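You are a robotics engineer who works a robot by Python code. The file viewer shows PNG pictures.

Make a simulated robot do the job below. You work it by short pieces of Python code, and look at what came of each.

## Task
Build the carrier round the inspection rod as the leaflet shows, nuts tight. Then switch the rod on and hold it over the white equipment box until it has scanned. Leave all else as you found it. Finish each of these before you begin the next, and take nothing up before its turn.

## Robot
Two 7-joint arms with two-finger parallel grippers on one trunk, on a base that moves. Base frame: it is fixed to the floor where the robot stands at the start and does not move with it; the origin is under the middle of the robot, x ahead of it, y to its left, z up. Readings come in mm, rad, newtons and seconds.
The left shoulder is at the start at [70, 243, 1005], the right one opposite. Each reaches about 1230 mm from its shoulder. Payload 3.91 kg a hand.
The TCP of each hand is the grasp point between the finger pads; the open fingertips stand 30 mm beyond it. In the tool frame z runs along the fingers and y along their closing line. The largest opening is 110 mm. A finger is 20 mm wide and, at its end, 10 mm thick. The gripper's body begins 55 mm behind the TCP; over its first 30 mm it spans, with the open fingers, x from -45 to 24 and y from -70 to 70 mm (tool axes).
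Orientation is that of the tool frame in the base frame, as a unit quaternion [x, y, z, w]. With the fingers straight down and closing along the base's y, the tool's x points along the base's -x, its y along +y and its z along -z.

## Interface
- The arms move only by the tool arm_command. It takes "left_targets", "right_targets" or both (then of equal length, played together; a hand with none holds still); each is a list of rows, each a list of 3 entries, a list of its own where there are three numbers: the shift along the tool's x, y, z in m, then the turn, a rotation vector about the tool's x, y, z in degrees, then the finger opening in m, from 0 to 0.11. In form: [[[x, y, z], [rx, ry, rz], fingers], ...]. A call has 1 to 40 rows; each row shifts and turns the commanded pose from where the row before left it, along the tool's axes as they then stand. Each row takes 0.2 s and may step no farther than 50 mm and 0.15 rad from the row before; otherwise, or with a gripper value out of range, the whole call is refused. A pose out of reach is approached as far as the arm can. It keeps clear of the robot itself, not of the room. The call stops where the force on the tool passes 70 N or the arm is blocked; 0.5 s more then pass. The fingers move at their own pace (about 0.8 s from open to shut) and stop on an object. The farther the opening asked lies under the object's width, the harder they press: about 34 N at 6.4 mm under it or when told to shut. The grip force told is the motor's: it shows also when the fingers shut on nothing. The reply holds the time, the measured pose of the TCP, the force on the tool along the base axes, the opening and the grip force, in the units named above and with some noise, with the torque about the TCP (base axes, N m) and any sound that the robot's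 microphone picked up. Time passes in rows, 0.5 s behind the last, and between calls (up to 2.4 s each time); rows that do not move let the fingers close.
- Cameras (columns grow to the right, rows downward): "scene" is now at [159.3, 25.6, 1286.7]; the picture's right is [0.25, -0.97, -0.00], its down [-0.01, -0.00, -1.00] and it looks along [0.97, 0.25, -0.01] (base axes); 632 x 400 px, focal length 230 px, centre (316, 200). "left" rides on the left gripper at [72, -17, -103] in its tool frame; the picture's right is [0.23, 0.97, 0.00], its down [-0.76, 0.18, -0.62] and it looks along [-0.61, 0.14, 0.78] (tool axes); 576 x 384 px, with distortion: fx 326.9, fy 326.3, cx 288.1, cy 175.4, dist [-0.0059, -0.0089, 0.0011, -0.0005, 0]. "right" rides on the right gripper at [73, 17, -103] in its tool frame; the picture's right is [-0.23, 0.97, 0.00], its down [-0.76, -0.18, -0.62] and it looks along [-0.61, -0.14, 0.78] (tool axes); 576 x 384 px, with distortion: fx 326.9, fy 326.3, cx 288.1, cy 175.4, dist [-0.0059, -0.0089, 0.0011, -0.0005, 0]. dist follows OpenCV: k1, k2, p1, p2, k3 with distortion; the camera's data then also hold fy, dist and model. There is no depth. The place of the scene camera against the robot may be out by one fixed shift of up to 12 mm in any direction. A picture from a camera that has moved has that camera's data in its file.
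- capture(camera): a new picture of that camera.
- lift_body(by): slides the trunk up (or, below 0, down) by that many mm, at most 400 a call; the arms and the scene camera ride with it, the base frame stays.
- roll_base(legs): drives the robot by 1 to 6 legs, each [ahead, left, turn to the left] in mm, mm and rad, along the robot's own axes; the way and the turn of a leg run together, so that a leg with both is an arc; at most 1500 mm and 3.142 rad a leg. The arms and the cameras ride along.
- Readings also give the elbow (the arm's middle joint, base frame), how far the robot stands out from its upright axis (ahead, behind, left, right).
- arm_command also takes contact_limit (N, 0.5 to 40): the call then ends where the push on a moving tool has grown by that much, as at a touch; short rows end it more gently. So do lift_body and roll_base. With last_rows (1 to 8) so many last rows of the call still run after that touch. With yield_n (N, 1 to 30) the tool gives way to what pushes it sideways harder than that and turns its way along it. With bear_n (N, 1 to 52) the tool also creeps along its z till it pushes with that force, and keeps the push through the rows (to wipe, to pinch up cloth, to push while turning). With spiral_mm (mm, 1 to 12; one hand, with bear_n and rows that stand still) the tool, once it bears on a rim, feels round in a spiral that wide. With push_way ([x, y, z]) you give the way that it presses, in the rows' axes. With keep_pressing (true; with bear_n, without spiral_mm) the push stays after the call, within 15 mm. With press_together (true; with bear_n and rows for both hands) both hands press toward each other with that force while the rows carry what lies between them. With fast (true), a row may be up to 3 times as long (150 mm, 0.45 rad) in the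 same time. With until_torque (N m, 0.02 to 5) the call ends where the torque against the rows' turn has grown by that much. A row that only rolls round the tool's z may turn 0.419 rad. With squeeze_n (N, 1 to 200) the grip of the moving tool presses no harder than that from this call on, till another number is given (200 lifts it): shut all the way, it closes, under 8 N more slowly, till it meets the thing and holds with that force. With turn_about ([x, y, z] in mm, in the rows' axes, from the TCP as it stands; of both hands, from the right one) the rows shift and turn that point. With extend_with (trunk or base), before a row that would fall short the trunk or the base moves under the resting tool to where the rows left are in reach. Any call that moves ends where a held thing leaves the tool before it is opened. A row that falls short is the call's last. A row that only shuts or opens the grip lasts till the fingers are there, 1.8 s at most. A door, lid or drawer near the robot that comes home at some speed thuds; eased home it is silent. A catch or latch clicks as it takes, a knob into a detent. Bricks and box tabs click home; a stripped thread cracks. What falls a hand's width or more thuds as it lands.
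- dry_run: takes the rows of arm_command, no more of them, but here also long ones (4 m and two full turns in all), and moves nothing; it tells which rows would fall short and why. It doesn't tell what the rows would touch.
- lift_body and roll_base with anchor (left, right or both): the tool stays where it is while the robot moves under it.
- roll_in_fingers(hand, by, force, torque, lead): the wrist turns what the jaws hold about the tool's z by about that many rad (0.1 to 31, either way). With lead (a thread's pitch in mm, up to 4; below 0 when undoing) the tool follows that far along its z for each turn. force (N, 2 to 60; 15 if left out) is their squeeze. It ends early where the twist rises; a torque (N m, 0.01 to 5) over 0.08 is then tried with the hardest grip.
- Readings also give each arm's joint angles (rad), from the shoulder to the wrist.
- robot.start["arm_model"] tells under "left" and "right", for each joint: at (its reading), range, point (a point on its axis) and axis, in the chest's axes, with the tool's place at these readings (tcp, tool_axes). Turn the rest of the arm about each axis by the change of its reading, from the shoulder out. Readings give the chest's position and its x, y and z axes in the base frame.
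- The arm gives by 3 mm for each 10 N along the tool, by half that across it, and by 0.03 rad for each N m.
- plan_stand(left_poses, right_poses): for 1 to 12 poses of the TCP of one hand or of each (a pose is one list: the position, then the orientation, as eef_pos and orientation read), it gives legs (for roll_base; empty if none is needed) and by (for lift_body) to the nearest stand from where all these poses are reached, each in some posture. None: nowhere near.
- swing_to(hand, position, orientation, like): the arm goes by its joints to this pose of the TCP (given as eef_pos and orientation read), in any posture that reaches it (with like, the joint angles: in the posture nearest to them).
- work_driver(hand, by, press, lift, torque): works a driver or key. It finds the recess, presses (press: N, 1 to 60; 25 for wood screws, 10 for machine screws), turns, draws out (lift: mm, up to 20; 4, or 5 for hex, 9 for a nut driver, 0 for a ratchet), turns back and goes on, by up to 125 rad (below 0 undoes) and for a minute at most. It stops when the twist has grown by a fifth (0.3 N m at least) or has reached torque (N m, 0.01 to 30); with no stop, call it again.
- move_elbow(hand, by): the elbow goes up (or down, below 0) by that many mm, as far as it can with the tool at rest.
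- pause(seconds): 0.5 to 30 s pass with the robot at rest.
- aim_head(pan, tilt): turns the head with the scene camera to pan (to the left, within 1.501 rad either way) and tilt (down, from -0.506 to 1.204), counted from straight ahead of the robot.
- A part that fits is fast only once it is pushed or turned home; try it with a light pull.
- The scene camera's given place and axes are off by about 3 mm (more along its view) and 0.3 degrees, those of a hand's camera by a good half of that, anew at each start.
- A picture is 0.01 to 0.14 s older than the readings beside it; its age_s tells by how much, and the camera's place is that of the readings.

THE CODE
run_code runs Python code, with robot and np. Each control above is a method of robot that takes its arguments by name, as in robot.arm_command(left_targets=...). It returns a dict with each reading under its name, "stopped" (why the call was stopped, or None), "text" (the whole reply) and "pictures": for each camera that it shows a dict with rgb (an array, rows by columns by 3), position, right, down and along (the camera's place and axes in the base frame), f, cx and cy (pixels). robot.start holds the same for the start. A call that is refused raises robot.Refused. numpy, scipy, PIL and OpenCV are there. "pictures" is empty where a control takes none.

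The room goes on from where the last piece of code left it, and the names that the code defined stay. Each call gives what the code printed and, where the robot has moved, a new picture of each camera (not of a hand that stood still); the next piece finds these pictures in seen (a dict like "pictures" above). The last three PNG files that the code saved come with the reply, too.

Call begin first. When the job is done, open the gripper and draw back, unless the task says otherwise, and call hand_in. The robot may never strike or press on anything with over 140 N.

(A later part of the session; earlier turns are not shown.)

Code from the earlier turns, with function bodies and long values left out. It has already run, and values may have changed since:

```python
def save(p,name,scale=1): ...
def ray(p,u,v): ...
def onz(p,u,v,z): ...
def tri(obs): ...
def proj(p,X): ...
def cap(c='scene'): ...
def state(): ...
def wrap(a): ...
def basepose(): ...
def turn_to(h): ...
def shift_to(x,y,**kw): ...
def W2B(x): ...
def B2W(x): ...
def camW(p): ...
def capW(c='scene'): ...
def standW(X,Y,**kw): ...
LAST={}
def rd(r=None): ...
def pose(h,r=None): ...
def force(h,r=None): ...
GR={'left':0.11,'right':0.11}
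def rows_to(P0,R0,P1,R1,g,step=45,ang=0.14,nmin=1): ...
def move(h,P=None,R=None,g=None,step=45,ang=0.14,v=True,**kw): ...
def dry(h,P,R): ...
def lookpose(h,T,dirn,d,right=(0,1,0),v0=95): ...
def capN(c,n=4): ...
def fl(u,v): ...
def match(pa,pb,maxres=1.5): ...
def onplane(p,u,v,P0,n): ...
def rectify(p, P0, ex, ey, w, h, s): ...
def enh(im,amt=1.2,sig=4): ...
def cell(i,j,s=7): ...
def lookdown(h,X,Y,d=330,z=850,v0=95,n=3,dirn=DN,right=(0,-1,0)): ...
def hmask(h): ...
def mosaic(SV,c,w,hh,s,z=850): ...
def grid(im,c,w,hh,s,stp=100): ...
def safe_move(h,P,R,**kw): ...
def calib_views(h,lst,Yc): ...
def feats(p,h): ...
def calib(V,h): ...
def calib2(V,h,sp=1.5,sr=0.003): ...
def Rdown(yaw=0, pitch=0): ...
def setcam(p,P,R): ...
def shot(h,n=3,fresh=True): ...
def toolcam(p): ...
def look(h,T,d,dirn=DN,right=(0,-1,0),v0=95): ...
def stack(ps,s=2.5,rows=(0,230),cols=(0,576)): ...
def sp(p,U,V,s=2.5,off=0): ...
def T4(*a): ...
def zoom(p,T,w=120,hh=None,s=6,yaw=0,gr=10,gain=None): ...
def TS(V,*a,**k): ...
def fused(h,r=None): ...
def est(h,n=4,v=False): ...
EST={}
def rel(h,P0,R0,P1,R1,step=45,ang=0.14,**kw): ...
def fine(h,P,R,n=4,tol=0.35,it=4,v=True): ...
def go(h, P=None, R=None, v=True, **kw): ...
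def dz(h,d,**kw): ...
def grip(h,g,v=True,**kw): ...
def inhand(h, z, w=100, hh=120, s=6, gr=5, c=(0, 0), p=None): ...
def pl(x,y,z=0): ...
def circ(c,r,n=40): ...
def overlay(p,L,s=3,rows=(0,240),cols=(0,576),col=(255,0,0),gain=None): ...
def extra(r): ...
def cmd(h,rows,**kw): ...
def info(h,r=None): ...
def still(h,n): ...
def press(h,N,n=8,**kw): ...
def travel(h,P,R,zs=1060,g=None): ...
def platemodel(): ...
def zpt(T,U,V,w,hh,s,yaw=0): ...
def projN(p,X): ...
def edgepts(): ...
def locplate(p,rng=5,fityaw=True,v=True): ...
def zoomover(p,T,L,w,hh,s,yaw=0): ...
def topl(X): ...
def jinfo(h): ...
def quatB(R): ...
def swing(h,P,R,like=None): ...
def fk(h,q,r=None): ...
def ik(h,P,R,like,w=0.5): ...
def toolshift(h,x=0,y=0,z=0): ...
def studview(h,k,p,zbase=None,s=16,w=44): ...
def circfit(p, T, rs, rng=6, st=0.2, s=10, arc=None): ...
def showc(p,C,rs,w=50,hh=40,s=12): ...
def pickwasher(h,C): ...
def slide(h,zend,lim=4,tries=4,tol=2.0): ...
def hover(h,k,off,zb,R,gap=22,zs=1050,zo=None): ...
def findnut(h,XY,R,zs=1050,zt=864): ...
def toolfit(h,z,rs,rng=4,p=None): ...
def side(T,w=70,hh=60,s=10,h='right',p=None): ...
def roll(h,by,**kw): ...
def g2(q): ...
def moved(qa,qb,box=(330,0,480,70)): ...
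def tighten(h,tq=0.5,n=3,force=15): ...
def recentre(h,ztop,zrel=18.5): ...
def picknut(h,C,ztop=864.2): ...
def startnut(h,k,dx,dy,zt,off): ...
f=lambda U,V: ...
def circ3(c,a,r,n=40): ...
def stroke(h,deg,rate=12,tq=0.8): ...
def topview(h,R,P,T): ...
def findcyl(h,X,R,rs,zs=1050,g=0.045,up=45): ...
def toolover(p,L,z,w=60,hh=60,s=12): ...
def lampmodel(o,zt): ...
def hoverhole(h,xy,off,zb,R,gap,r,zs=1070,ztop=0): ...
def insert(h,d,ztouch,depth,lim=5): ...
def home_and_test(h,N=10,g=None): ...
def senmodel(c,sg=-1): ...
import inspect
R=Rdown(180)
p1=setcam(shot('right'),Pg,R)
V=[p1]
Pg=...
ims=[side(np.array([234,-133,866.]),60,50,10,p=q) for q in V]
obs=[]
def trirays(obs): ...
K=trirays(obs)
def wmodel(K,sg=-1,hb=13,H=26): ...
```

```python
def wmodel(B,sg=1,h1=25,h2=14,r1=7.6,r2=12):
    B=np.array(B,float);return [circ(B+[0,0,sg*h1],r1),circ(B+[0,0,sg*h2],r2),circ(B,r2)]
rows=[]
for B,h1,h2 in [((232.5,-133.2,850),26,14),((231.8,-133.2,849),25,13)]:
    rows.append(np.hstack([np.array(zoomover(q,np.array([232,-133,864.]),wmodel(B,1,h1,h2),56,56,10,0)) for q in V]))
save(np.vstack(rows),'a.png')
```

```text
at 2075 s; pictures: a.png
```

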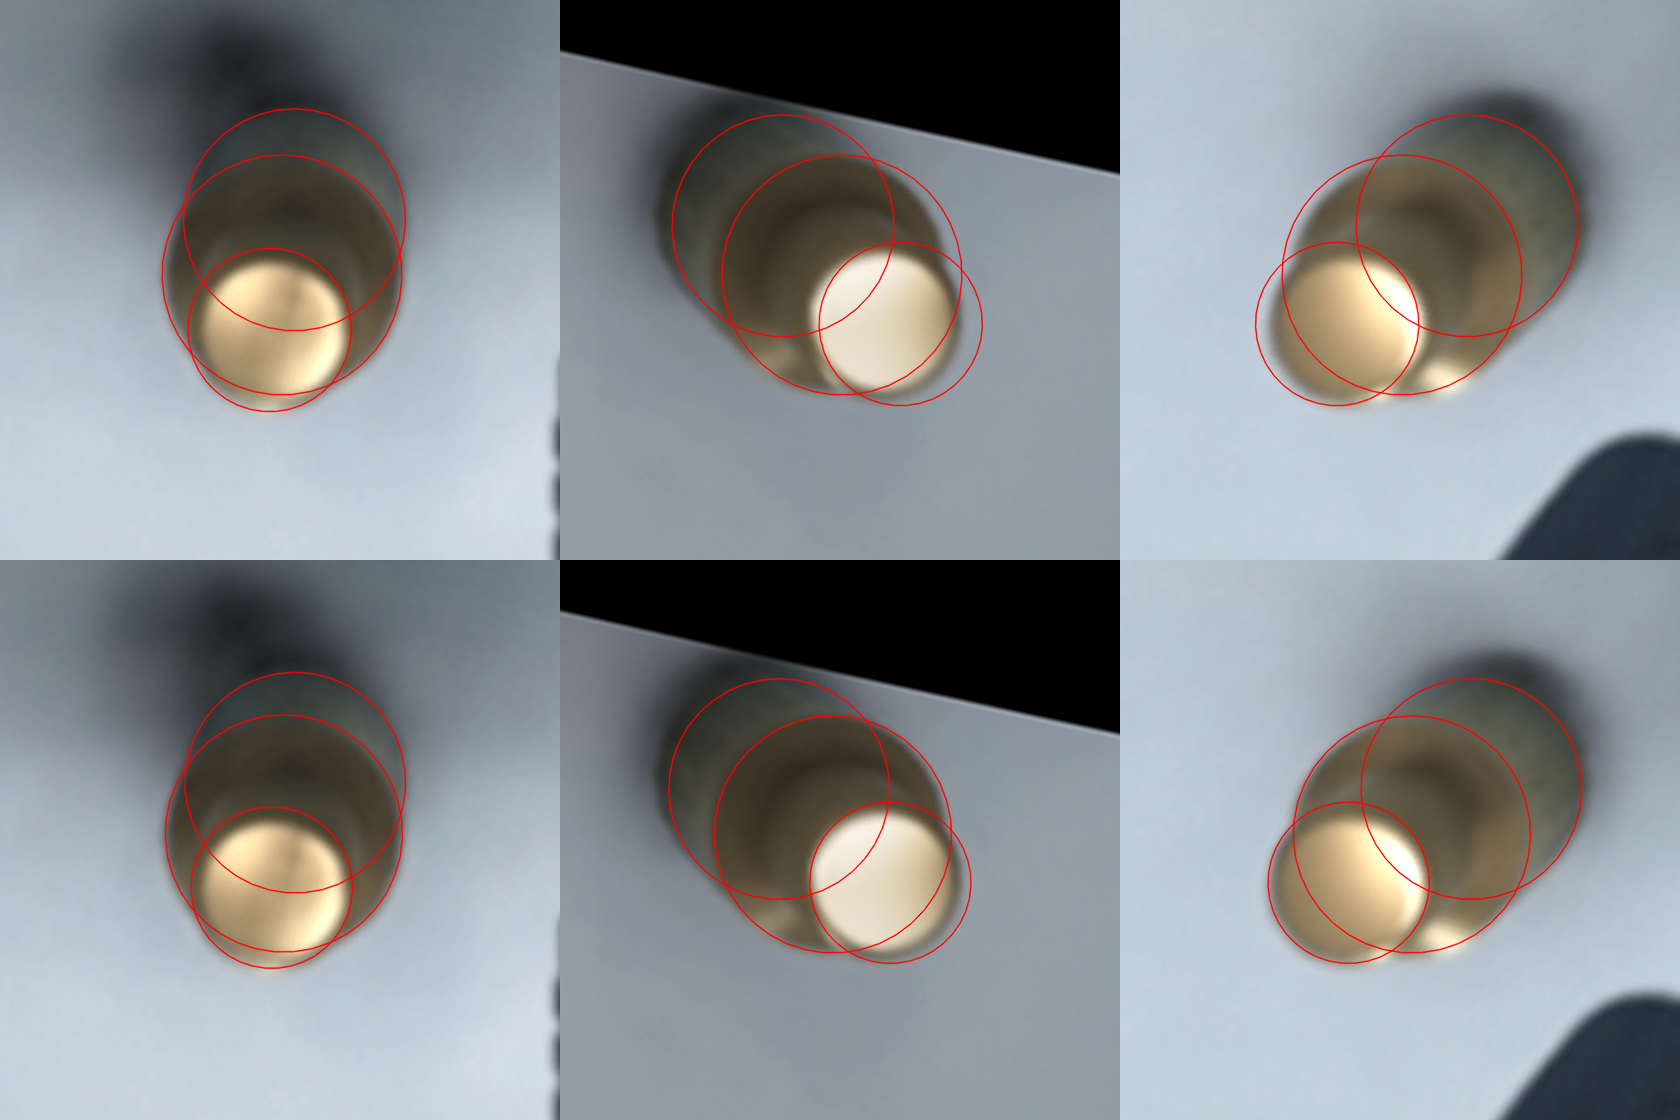

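```python
R=Rdown(180)
GR['right']=0.04
go('right',[232,-133.2,935],R,v=False)
Pg=np.array([232,-133.2,895.0]); r=go('right',Pg,R,step=10,contact_limit=4); fine('right',Pg,R,it=2)
r=dz('right',-10.5,step=3,contact_limit=3)
grip('right',0.0)
r=dz('right',50,step=10)
p=shot('right')
def wmodelT(o,zb): return wmodel([o[0],o[1],zb],-1,25,14,7.3,11.8)
save(np.hstack([np.array(toolover(p,wmodelT((0,0),zb),25,60,60,10)) for zb in (34.5,37)]),'a.png')
```

```text
right P [ 232.6 -134.2  894.3] z [-0.004 -0.001 -1.   ] yaw 180.0 F [0.5 0.1 0.3] T [ 0.01 -0.01 -0.01] gap 40.2 gf 0.2 
fine 0 [ 0.48  0.34 -0.42] 0.26
right P [ 232.4 -133.8  883.2] z [ 0.004 -0.002 -1.   ] yaw 180.0 F [-0.4  0.1 -0.8] T [0.03 0.01 0.01] gap 40.2 gf 0.0 
right P [ 232.2 -133.8  883.3] z [ 0.001 -0.002 -1.   ] yaw 180.0 F [ 0.8 -0.9  2.2] T [ 0.02 -0.02  0.  ] gap 23.3 gf 33.8 
right P [ 232.8 -134.   934.6] z [ 0.001 -0.002 -1.   ] yaw 180.0 F [ 0.2  0.2 -0.8] T [-0.02  0.02  0.03] gap 23.3 gf 33.6
at 2085 s; pictures: scene, right, a.png
```

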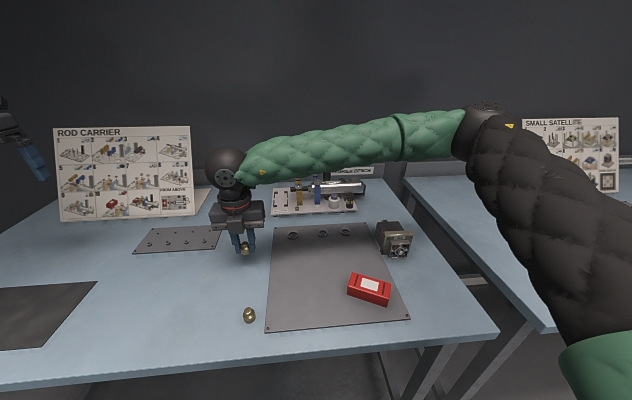

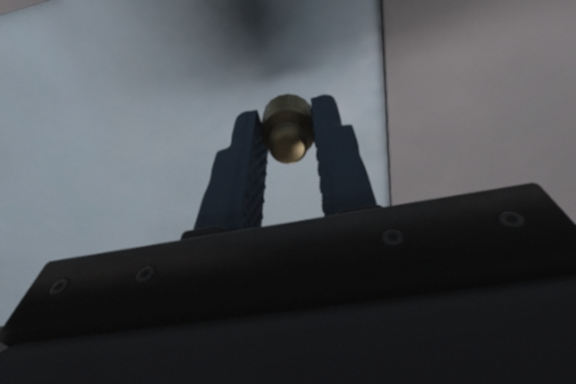

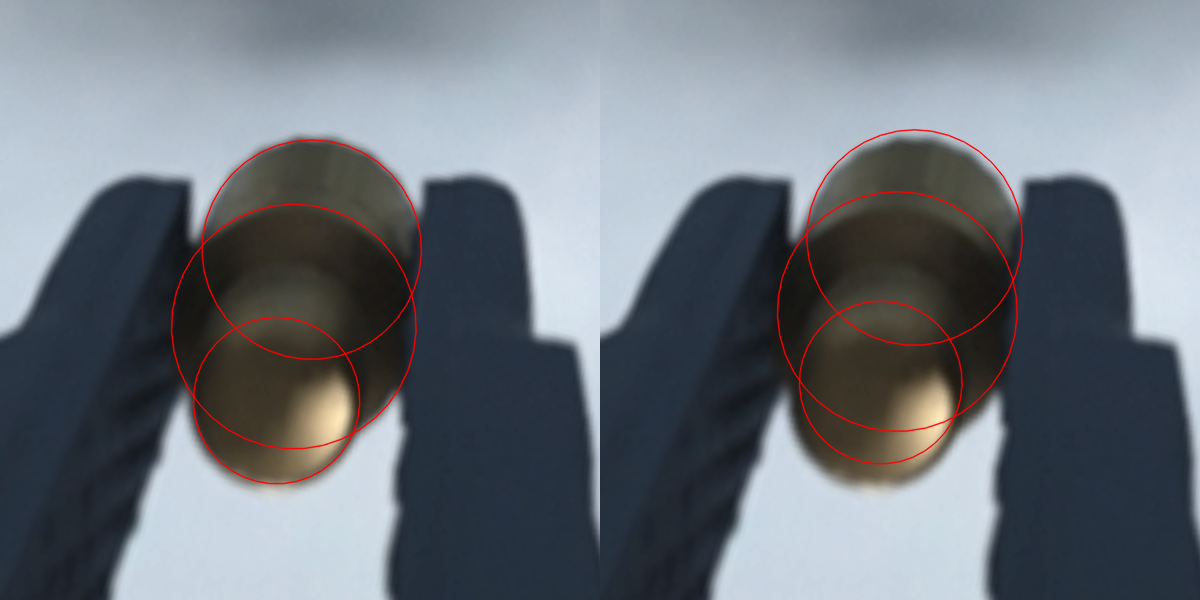

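```python
d,im,p=hoverhole('right',(73,59.9),(0.2,0),34,Rdown(180),48,6,zs=1040,ztop=10)
T=pl(73,59.9,10)
save(np.hstack([np.array(zoomover(p,T,[circ(T,6),circ(T-[0,0,10],6)],50,50,14,0)),np.array(zoomover(p,T,[],50,50,14,0))]),'a.png'); info('right')
```

```text
fine 2 [-0.21  0.3  -0.48] 0.11
right [ 1.72  0.28 -1.7   1.11 -1.41  1.54  0.81] elbow [ 225. -608. 1159.]
hole [ 5. -5.  0.] 0.03137796002566756
right P [ 603.2 -268.4  956. ] z [ 0.001 -0.002 -1.   ] yaw 180.0 F [ 0.  -0.4  0.1] T [-0.03 -0.02  0.03] gap 23.3 gf 33.9
at 2100 s; pictures: scene, right, a.png
```

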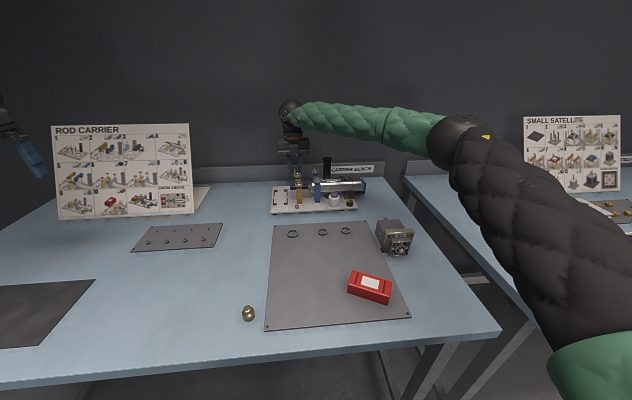

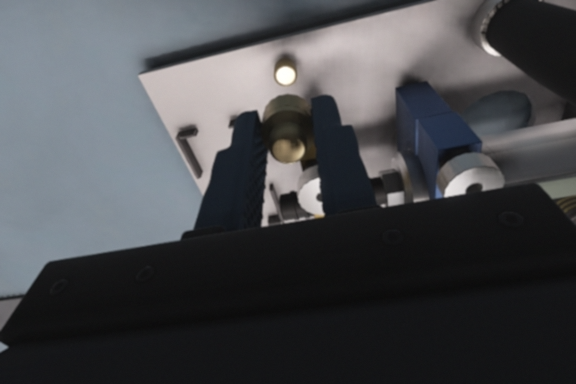

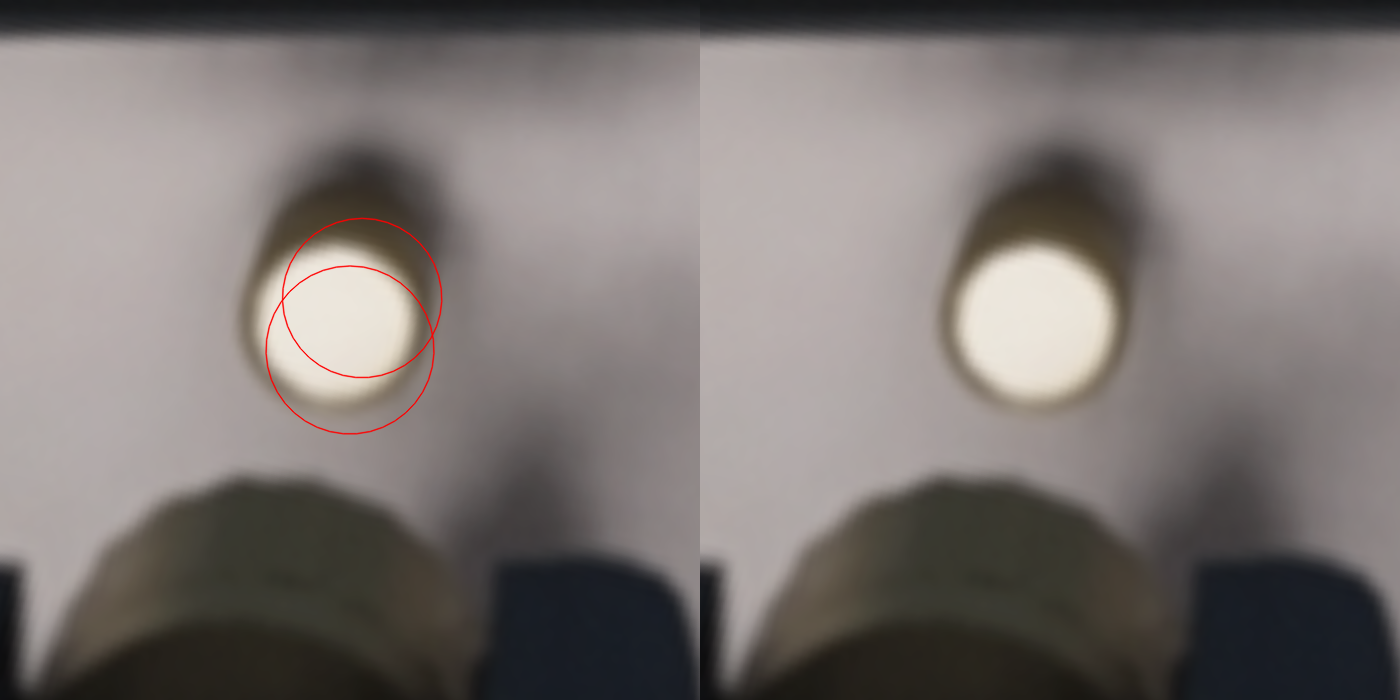

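```python
C,sc=circfit(p,T,[(5.7,-1)],rng=4,st=0.1);print(C-T,sc)
ok=insert('right',C-T,908,9); print(ok)
```

```text
[2.2 1.  0. ] 0.9303163444849131
right P [ 606.5 -266.6  912.3] z [ 0.002  0.004 -1.   ] yaw 180.0 F [0.1 0.5 0.1] T [ 0.01 -0.02 -0.01] gap 23.3 gf 34.3 
fine 0 [-0.17  0.18 -0.04] 0.28
   >> stopped in row 11 (right hand): the force on the tool changed by as much as was asked; the commanded pose now lies on the row's line, as far along as the tool got
right P [ 607.  -265.6  898.1] z [-0.    -0.003 -1.   ] yaw -179.9 F [-0.9 -0.1  1.7] T [ 0.04 -0.04 -0.02] gap 23.3 gf 33.4 STOP
depth 8.892064353986825
True
at 2109 s; pictures: scene, right
```

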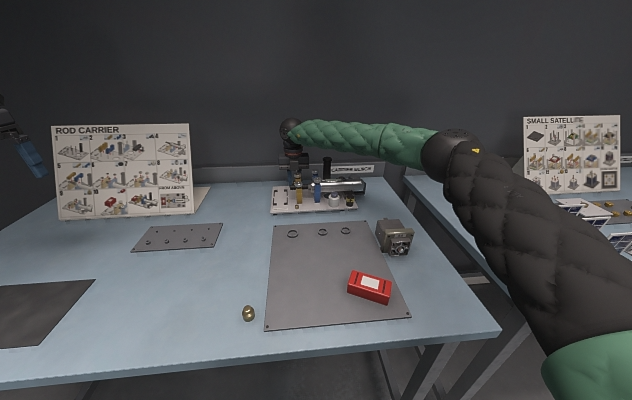

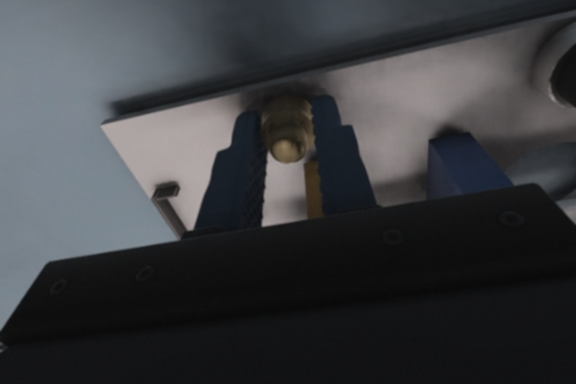

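```python
r=press('right',8,n=8); rd(); extra(LAST['r']); info('right')
```

```text
right P [ 607.  -265.6  898.1] z [ 0.001 -0.002 -1.   ] yaw -179.9 F [-1.3 -1.1  9.1] T [0.05 0.   0.03] gap 23.3 gf 33.9 
right P [ 607.  -265.6  898.1] z [ 0.001 -0.002 -1.   ] yaw -179.9 F [-1.3  0.   8. ] T [ 0.01 -0.03  0.01] gap 23.3 gf 34.0
at 2112 s; pictures: scene
```

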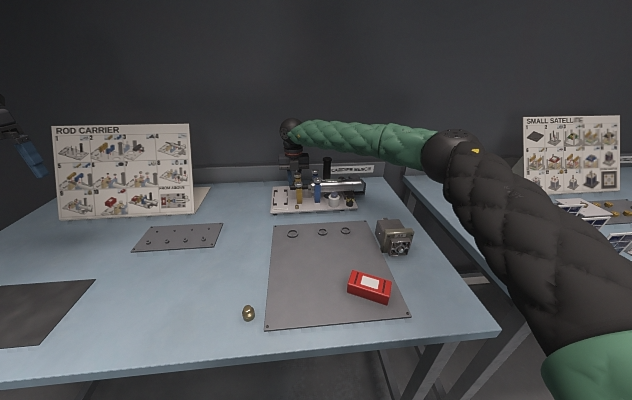

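```python
r=press('right',15,n=8); rd(); extra(LAST['r']); info('right')
import os,glob
print(os.getcwd(),sorted(glob.glob('*.png')))
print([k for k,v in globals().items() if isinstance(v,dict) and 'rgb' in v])
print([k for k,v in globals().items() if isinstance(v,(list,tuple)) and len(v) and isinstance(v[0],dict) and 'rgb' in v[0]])
```

```text
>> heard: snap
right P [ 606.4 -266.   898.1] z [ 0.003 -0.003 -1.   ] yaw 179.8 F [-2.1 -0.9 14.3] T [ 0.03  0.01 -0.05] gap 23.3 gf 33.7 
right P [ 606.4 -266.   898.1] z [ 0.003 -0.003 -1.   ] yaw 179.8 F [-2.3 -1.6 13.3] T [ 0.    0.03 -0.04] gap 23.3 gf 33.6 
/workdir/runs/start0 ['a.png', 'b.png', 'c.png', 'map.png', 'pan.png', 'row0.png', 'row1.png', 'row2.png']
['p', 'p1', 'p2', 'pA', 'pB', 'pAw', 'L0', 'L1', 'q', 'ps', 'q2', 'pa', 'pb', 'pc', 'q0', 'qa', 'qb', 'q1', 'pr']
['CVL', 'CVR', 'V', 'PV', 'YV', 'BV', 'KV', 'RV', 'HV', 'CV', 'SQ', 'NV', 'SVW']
at 2114 s; pictures: scene
```

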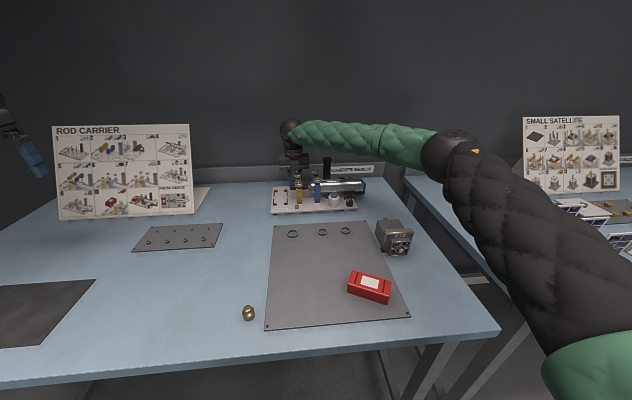

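View /workdir/runs/start0/row0.png

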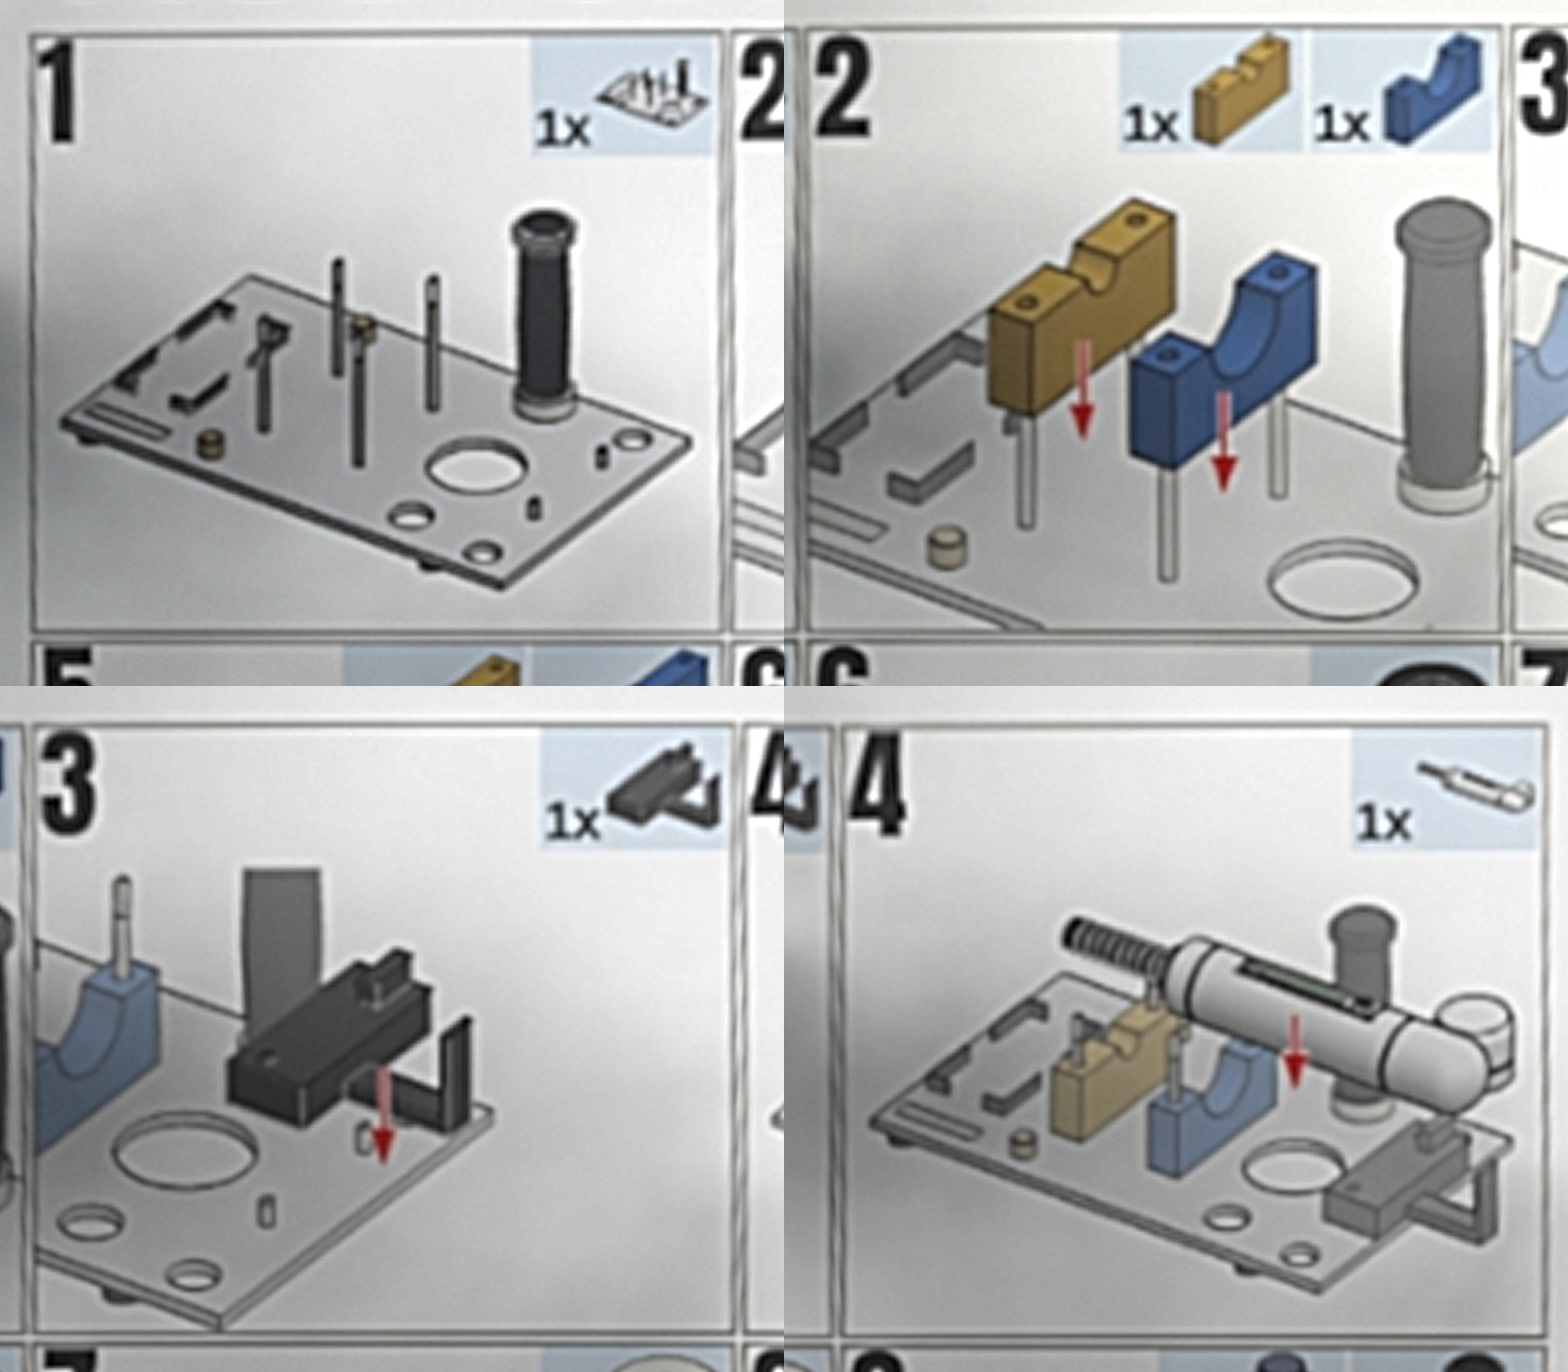

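View /workdir/runs/start0/row1.png

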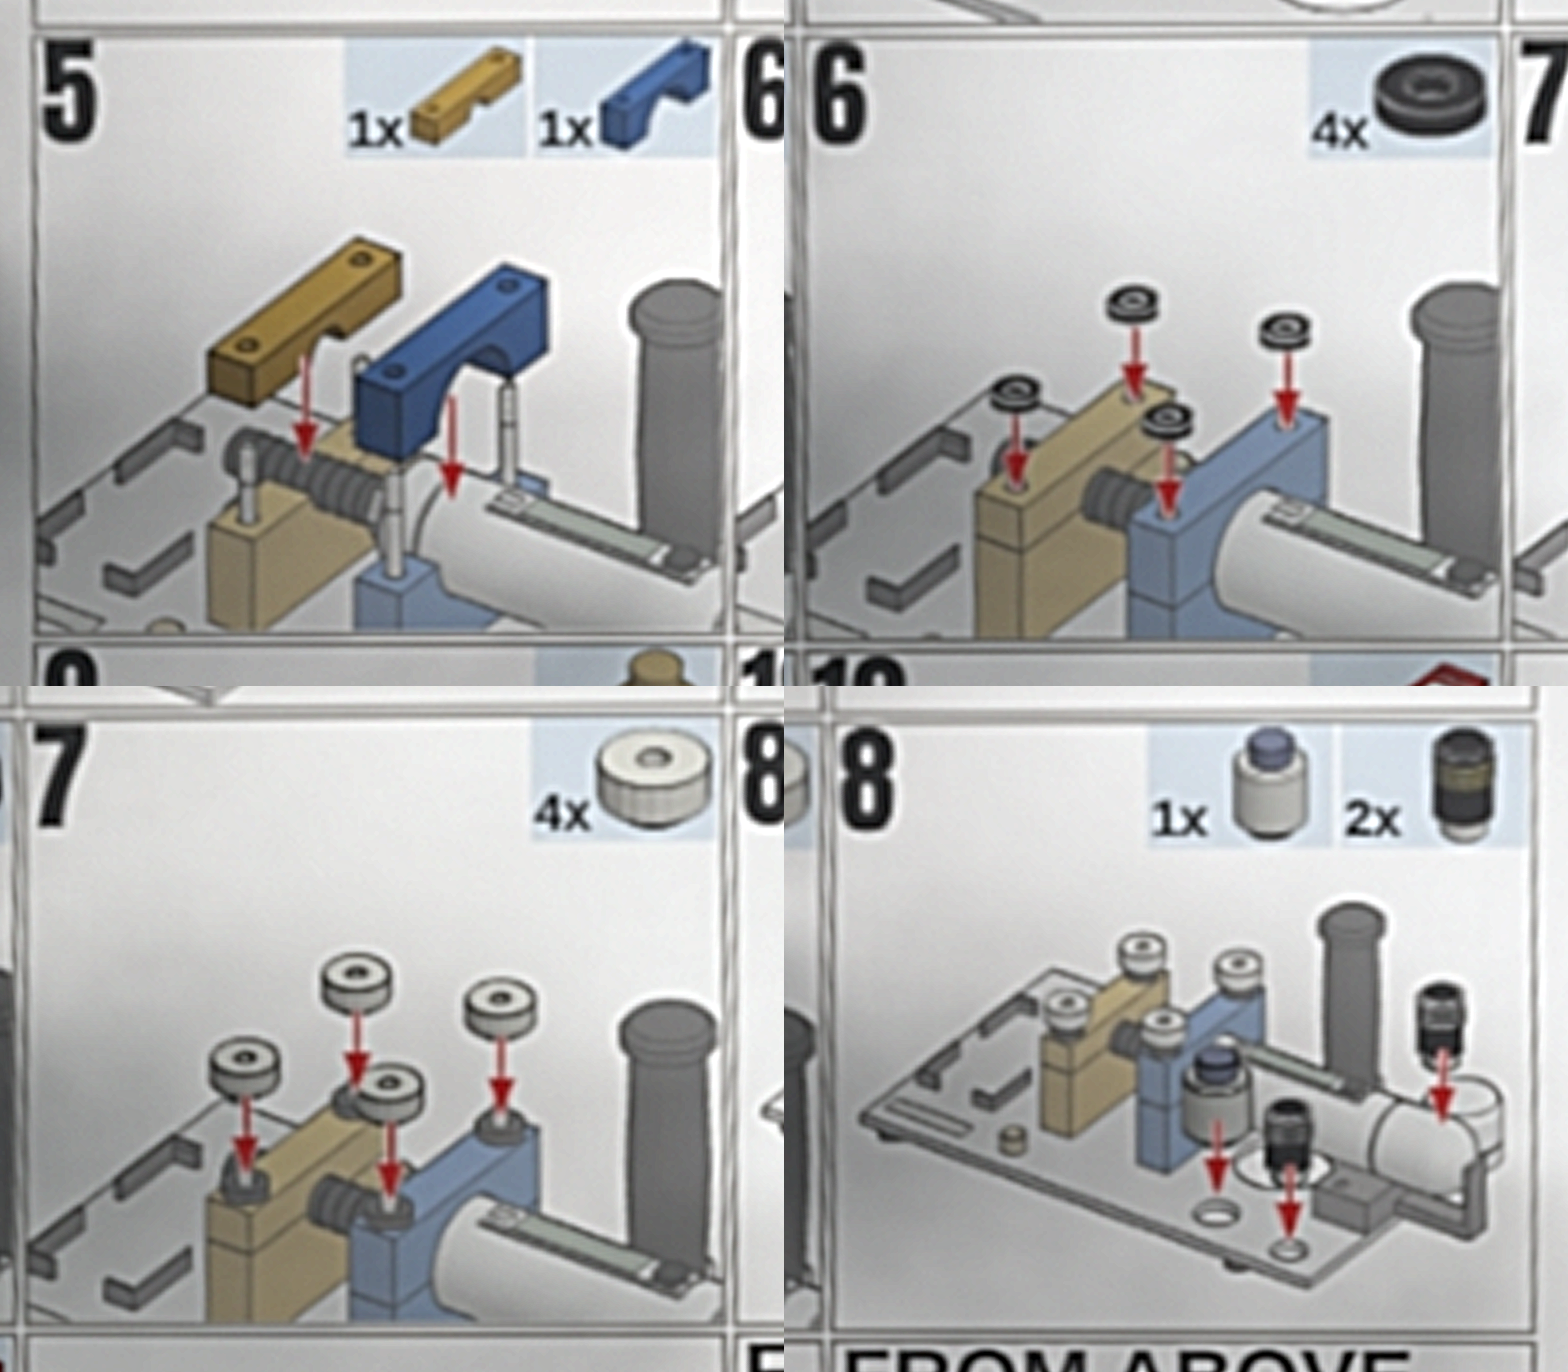

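View /workdir/runs/start0/row2.png

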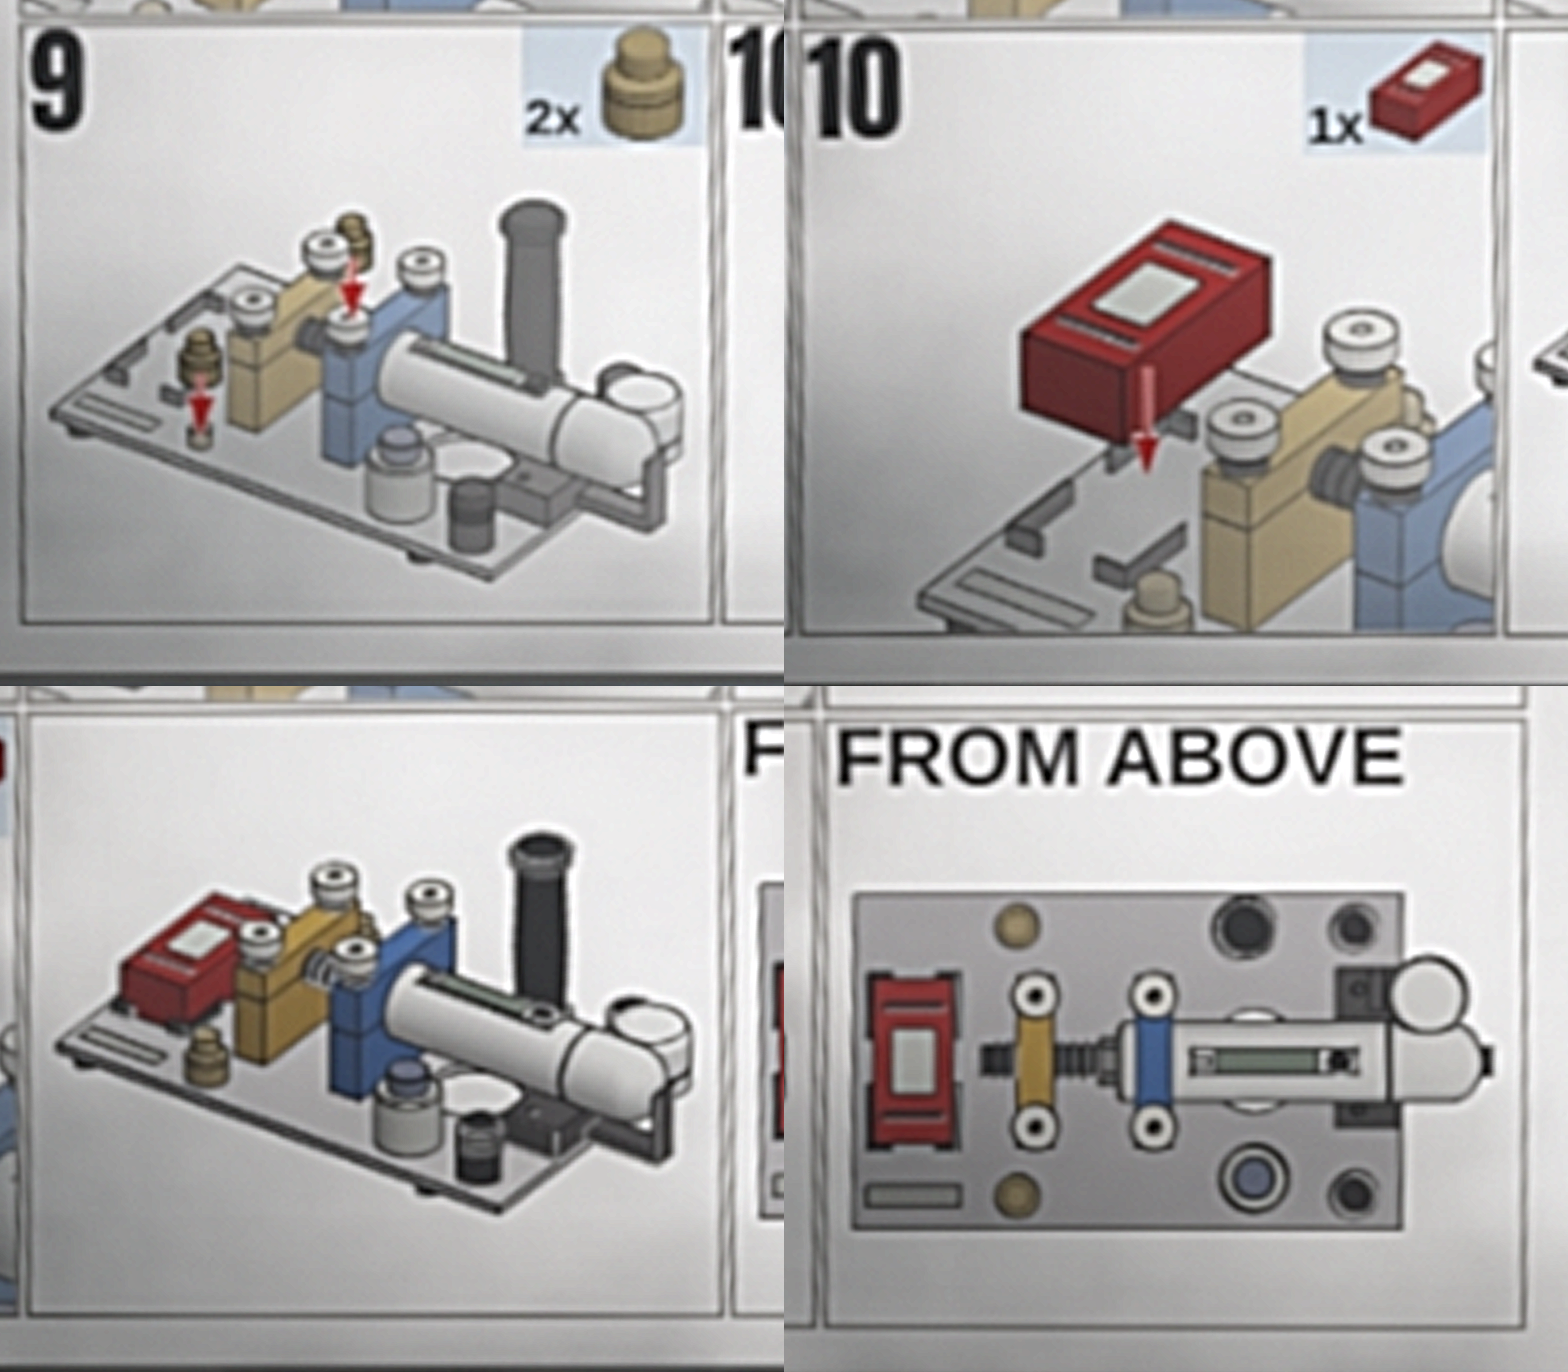

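```python
r=cmd('right',[[[0,0,-0.003],[0,0,0],0.0]]); info('right')
grip('right',0.030)
EST['right']=fused('right')
r=dz('right',60,step=10,contact_limit=4)
R=Rdown(180)
Pg=pl(-50,-125,0);Pg[2]=985
travel('right',Pg,R,zs=1060,g=0.002); fine('right',Pg,R,it=2)
p=setcam(shot('right'),Pg,R)
save(zoom(p,pl(-35,-120,18),110,110,8,0),'a.png')
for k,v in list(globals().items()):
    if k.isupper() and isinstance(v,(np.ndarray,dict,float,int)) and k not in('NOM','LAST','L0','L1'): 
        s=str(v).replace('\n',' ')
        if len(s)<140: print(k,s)
```

```text
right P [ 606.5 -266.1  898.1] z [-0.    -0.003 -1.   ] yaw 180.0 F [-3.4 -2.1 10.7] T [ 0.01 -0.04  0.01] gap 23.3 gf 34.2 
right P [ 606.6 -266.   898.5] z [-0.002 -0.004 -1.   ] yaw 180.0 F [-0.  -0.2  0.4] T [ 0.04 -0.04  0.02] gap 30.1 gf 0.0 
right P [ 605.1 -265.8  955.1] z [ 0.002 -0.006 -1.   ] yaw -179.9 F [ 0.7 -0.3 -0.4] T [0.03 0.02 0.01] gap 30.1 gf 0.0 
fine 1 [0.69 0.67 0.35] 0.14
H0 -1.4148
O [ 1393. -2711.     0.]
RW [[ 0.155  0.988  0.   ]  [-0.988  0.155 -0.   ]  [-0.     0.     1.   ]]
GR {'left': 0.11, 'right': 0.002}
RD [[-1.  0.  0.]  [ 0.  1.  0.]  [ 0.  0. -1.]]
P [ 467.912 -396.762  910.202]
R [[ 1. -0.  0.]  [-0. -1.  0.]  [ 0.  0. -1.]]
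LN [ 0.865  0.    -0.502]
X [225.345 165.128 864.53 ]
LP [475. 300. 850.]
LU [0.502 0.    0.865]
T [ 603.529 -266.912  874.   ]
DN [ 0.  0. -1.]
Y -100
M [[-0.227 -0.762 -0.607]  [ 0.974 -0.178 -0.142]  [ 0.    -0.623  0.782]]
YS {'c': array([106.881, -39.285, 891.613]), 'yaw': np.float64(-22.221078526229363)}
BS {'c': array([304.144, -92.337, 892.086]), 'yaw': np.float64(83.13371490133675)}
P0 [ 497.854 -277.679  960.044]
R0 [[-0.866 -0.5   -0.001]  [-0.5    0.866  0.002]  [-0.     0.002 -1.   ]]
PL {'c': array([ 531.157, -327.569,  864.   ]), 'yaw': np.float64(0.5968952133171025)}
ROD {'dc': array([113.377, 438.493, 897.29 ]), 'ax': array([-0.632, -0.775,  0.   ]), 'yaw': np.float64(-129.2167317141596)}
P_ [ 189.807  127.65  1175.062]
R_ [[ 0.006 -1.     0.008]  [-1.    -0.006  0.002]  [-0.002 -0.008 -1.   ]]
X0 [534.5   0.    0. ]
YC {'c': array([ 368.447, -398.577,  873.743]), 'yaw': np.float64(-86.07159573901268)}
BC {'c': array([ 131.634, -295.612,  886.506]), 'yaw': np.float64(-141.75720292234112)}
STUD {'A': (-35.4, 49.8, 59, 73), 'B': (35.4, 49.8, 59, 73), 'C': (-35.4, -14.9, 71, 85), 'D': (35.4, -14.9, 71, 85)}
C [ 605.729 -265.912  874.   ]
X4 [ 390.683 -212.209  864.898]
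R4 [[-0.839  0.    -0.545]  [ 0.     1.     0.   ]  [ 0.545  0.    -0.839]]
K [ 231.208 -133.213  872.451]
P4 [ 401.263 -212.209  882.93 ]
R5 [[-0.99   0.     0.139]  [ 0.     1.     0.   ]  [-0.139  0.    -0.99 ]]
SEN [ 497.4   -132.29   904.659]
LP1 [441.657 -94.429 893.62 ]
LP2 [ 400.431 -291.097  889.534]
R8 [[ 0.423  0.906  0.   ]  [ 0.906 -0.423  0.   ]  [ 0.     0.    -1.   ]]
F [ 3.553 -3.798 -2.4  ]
at 2129 s; pictures: scene, right, a.png
```

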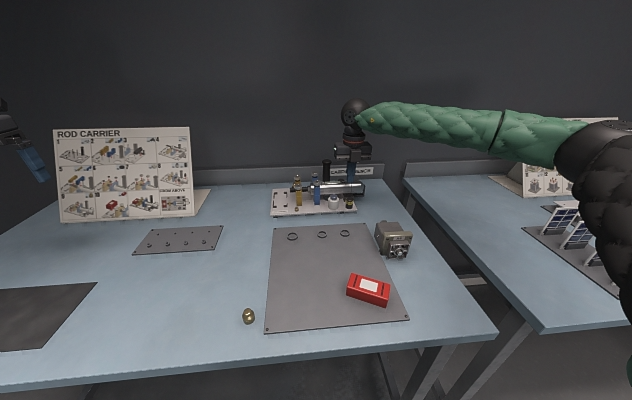

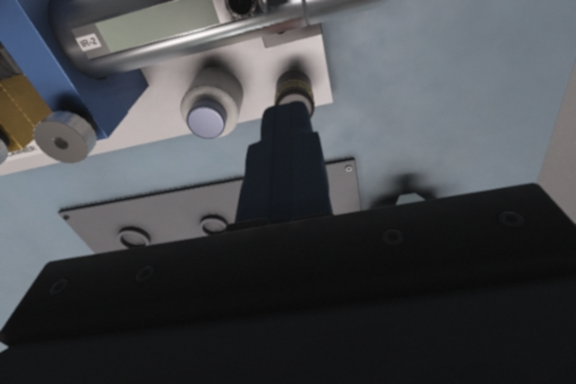

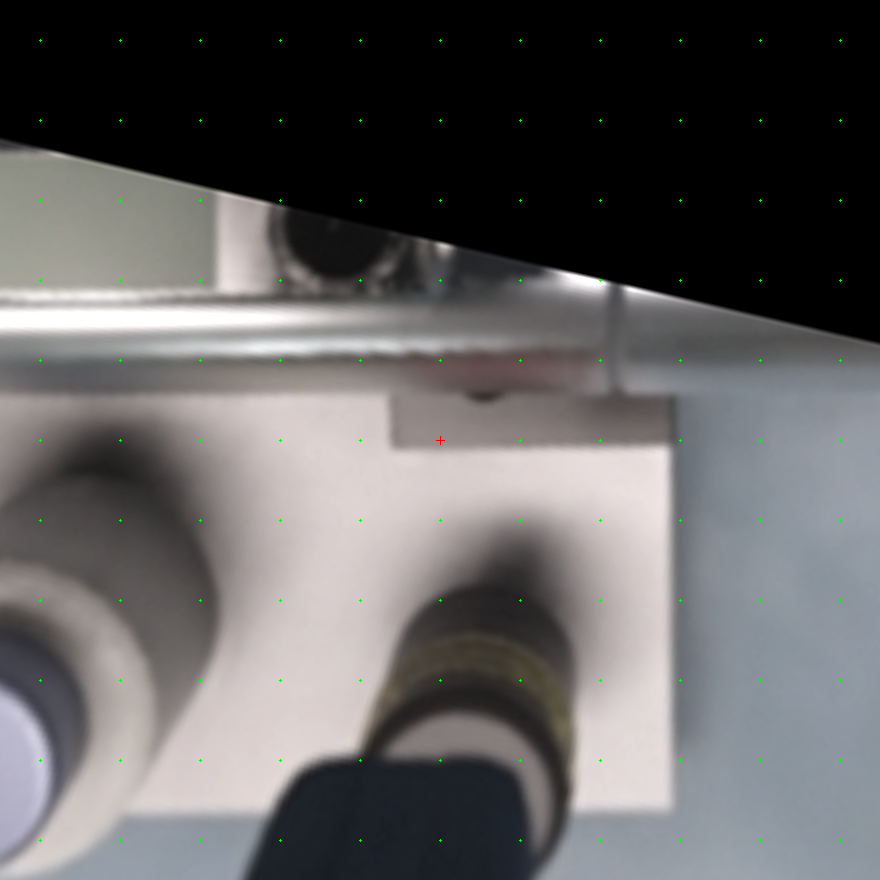

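```python
Pg=pl(-35.5,-130,0);Pg[2]=965
go('right',Pg,R,v=False);fine('right',Pg,R,it=2)
r=dz('right',-42,step=6,contact_limit=3)
if not r['stopped']:
    r=dz('right',-16,step=1.5,contact_limit=3)
    if r['stopped']:
        r=press('right',16,n=10); rd(); extra(LAST['r']); info('right')
```

```text
fine 0 [ 0.64  0.37 -0.46] 0.26
right P [ 496.6 -457.7  921.3] z [ 0.002  0.004 -1.   ] yaw 180.0 F [0.8 0.5 0.9] T [ 0.03 -0.02  0.02] gap 0.1 gf 26.1 
   >> stopped in row 8 (right hand): the force on the tool changed by as much as was asked; the commanded pose now lies on the row's line, as far along as the tool got
right P [ 496.5 -458.   912.6] z [ 0.002  0.004 -1.   ] yaw 180.0 F [ 0.5 -0.3  1.4] T [-0.01 -0.01  0.01] gap 0.1 gf 25.9 STOP
right P [ 496.4 -457.9  912.6] z [ 0.006  0.002 -1.   ] yaw 180.0 F [-2.  -1.  15.6] T [-0.1   0.05  0.01] gap 0.1 gf 26.9 
right P [ 496.4 -457.9  912.6] z [ 0.005  0.004 -1.   ] yaw 180.0 F [-1.5 -1.1 15. ] T [-0.07  0.04 -0.03] gap 0.1 gf 26.7
at 2140 s; pictures: scene, right
```

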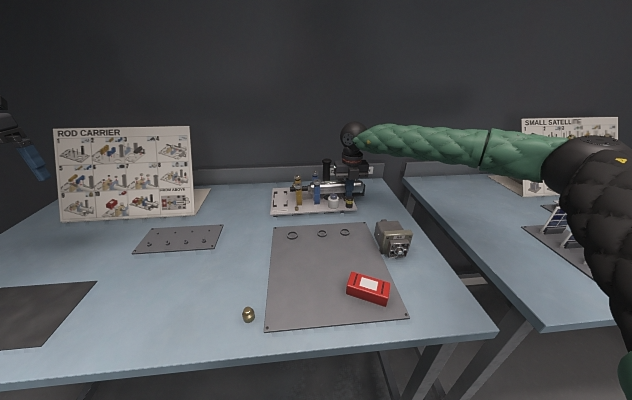

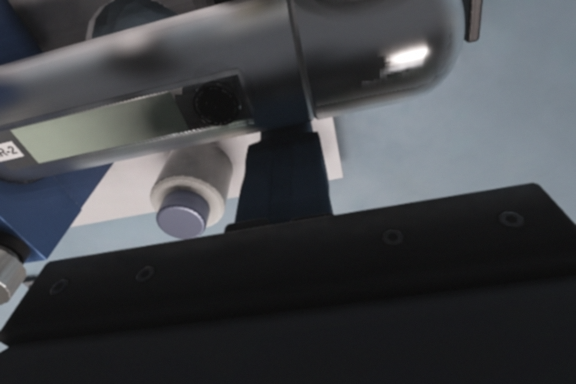

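```python
r=dz('right',70,step=10)
R=Rdown(180)
Pg=np.array([87,-156,935.0])
travel('right',Pg,R,zs=1040,g=0.04); fine('right',Pg,R,it=2); jinfo('right')
p=setcam(shot('right'),Pg,R)
B=np.array([86.6,-156,848.5])
save(zoomover(p,B+[0,0,14],wmodel(B,1,24.5,13.5,7.3,11.8),60,60,12,0),'a.png')
```

```text
right P [ 497.7 -456.2  976.5] z [ 0.     0.006 -1.   ] yaw 180.0 F [0.3 0.2 0.6] T [-0.01  0.01 -0.01] gap 0.1 gf 26.6 
fine 1 [-0.57 -0.3   0.1 ] 0.17
right [ 1.81  0.34 -1.69  2.27 -1.43  1.39  1.91] elbow [ 205. -636. 1212.]
at 2153 s; pictures: scene, right, a.png
```

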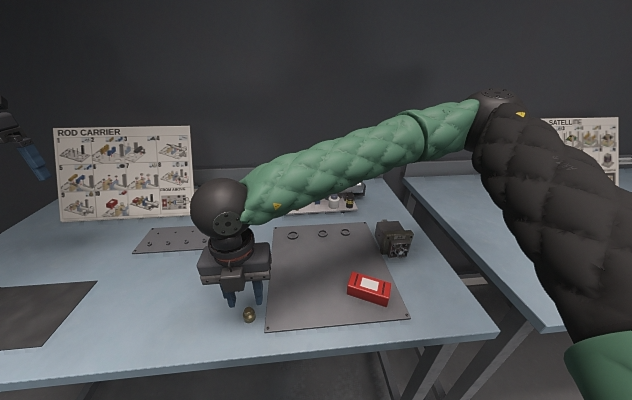

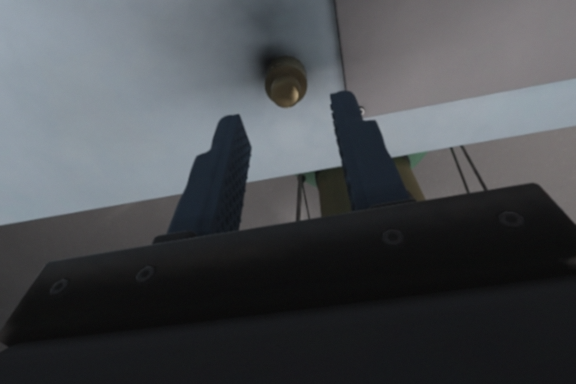

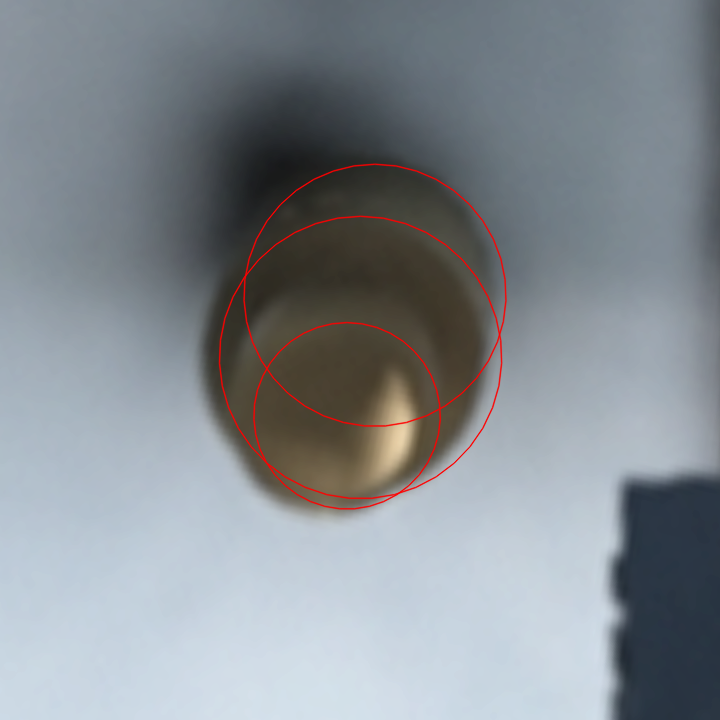

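```python
grip('right',0.032)
Pg=np.array([86.9,-154.6,895.0]); r=go('right',Pg,R,step=10,contact_limit=4); fine('right',Pg,R,it=2)
r=dz('right',-10.5,step=3,contact_limit=3)
grip('right',0.0)
r=dz('right',50,step=10)
p=shot('right')
save(np.hstack([np.array(toolover(p,wmodelT((0,0),zb),25,60,60,10)) for zb in (34,35.5)]),'a.png')
```

```text
right P [  86.4 -157.2  934.6] z [-0.002  0.006 -1.   ] yaw 180.0 F [-0.3  0.2 -0.6] T [ 0.04 -0.03  0.03] gap 32.0 gf 0.1 
right P [  86.3 -154.4  895.8] z [-0.002  0.006 -1.   ] yaw 180.0 F [ 0.6 -0.2  0.1] T [-0.03 -0.01 -0.01] gap 32.0 gf 0.1 
fine 0 [0.98 0.19 0.01] 0.29
right P [  88.6 -154.5  885.3] z [-0.002  0.006 -1.   ] yaw 180.0 F [-0.5  0.3  0.4] T [-0.01 -0.03 -0.03] gap 32.0 gf 0.0 
right P [  88.5 -154.5  885. ] z [-0.002  0.006 -1.   ] yaw 180.0 F [ 0.   0.  -0.3] T [-0.02  0.    0.  ] gap 23.1 gf 33.9 
right P [  87.2 -154.7  934.5] z [-0.002  0.006 -1.   ] yaw 180.0 F [-0.1  0.4 -0.2] T [-0.02 -0.02  0.  ] gap 23.1 gf 33.7
at 2163 s; pictures: scene, right, a.png
```

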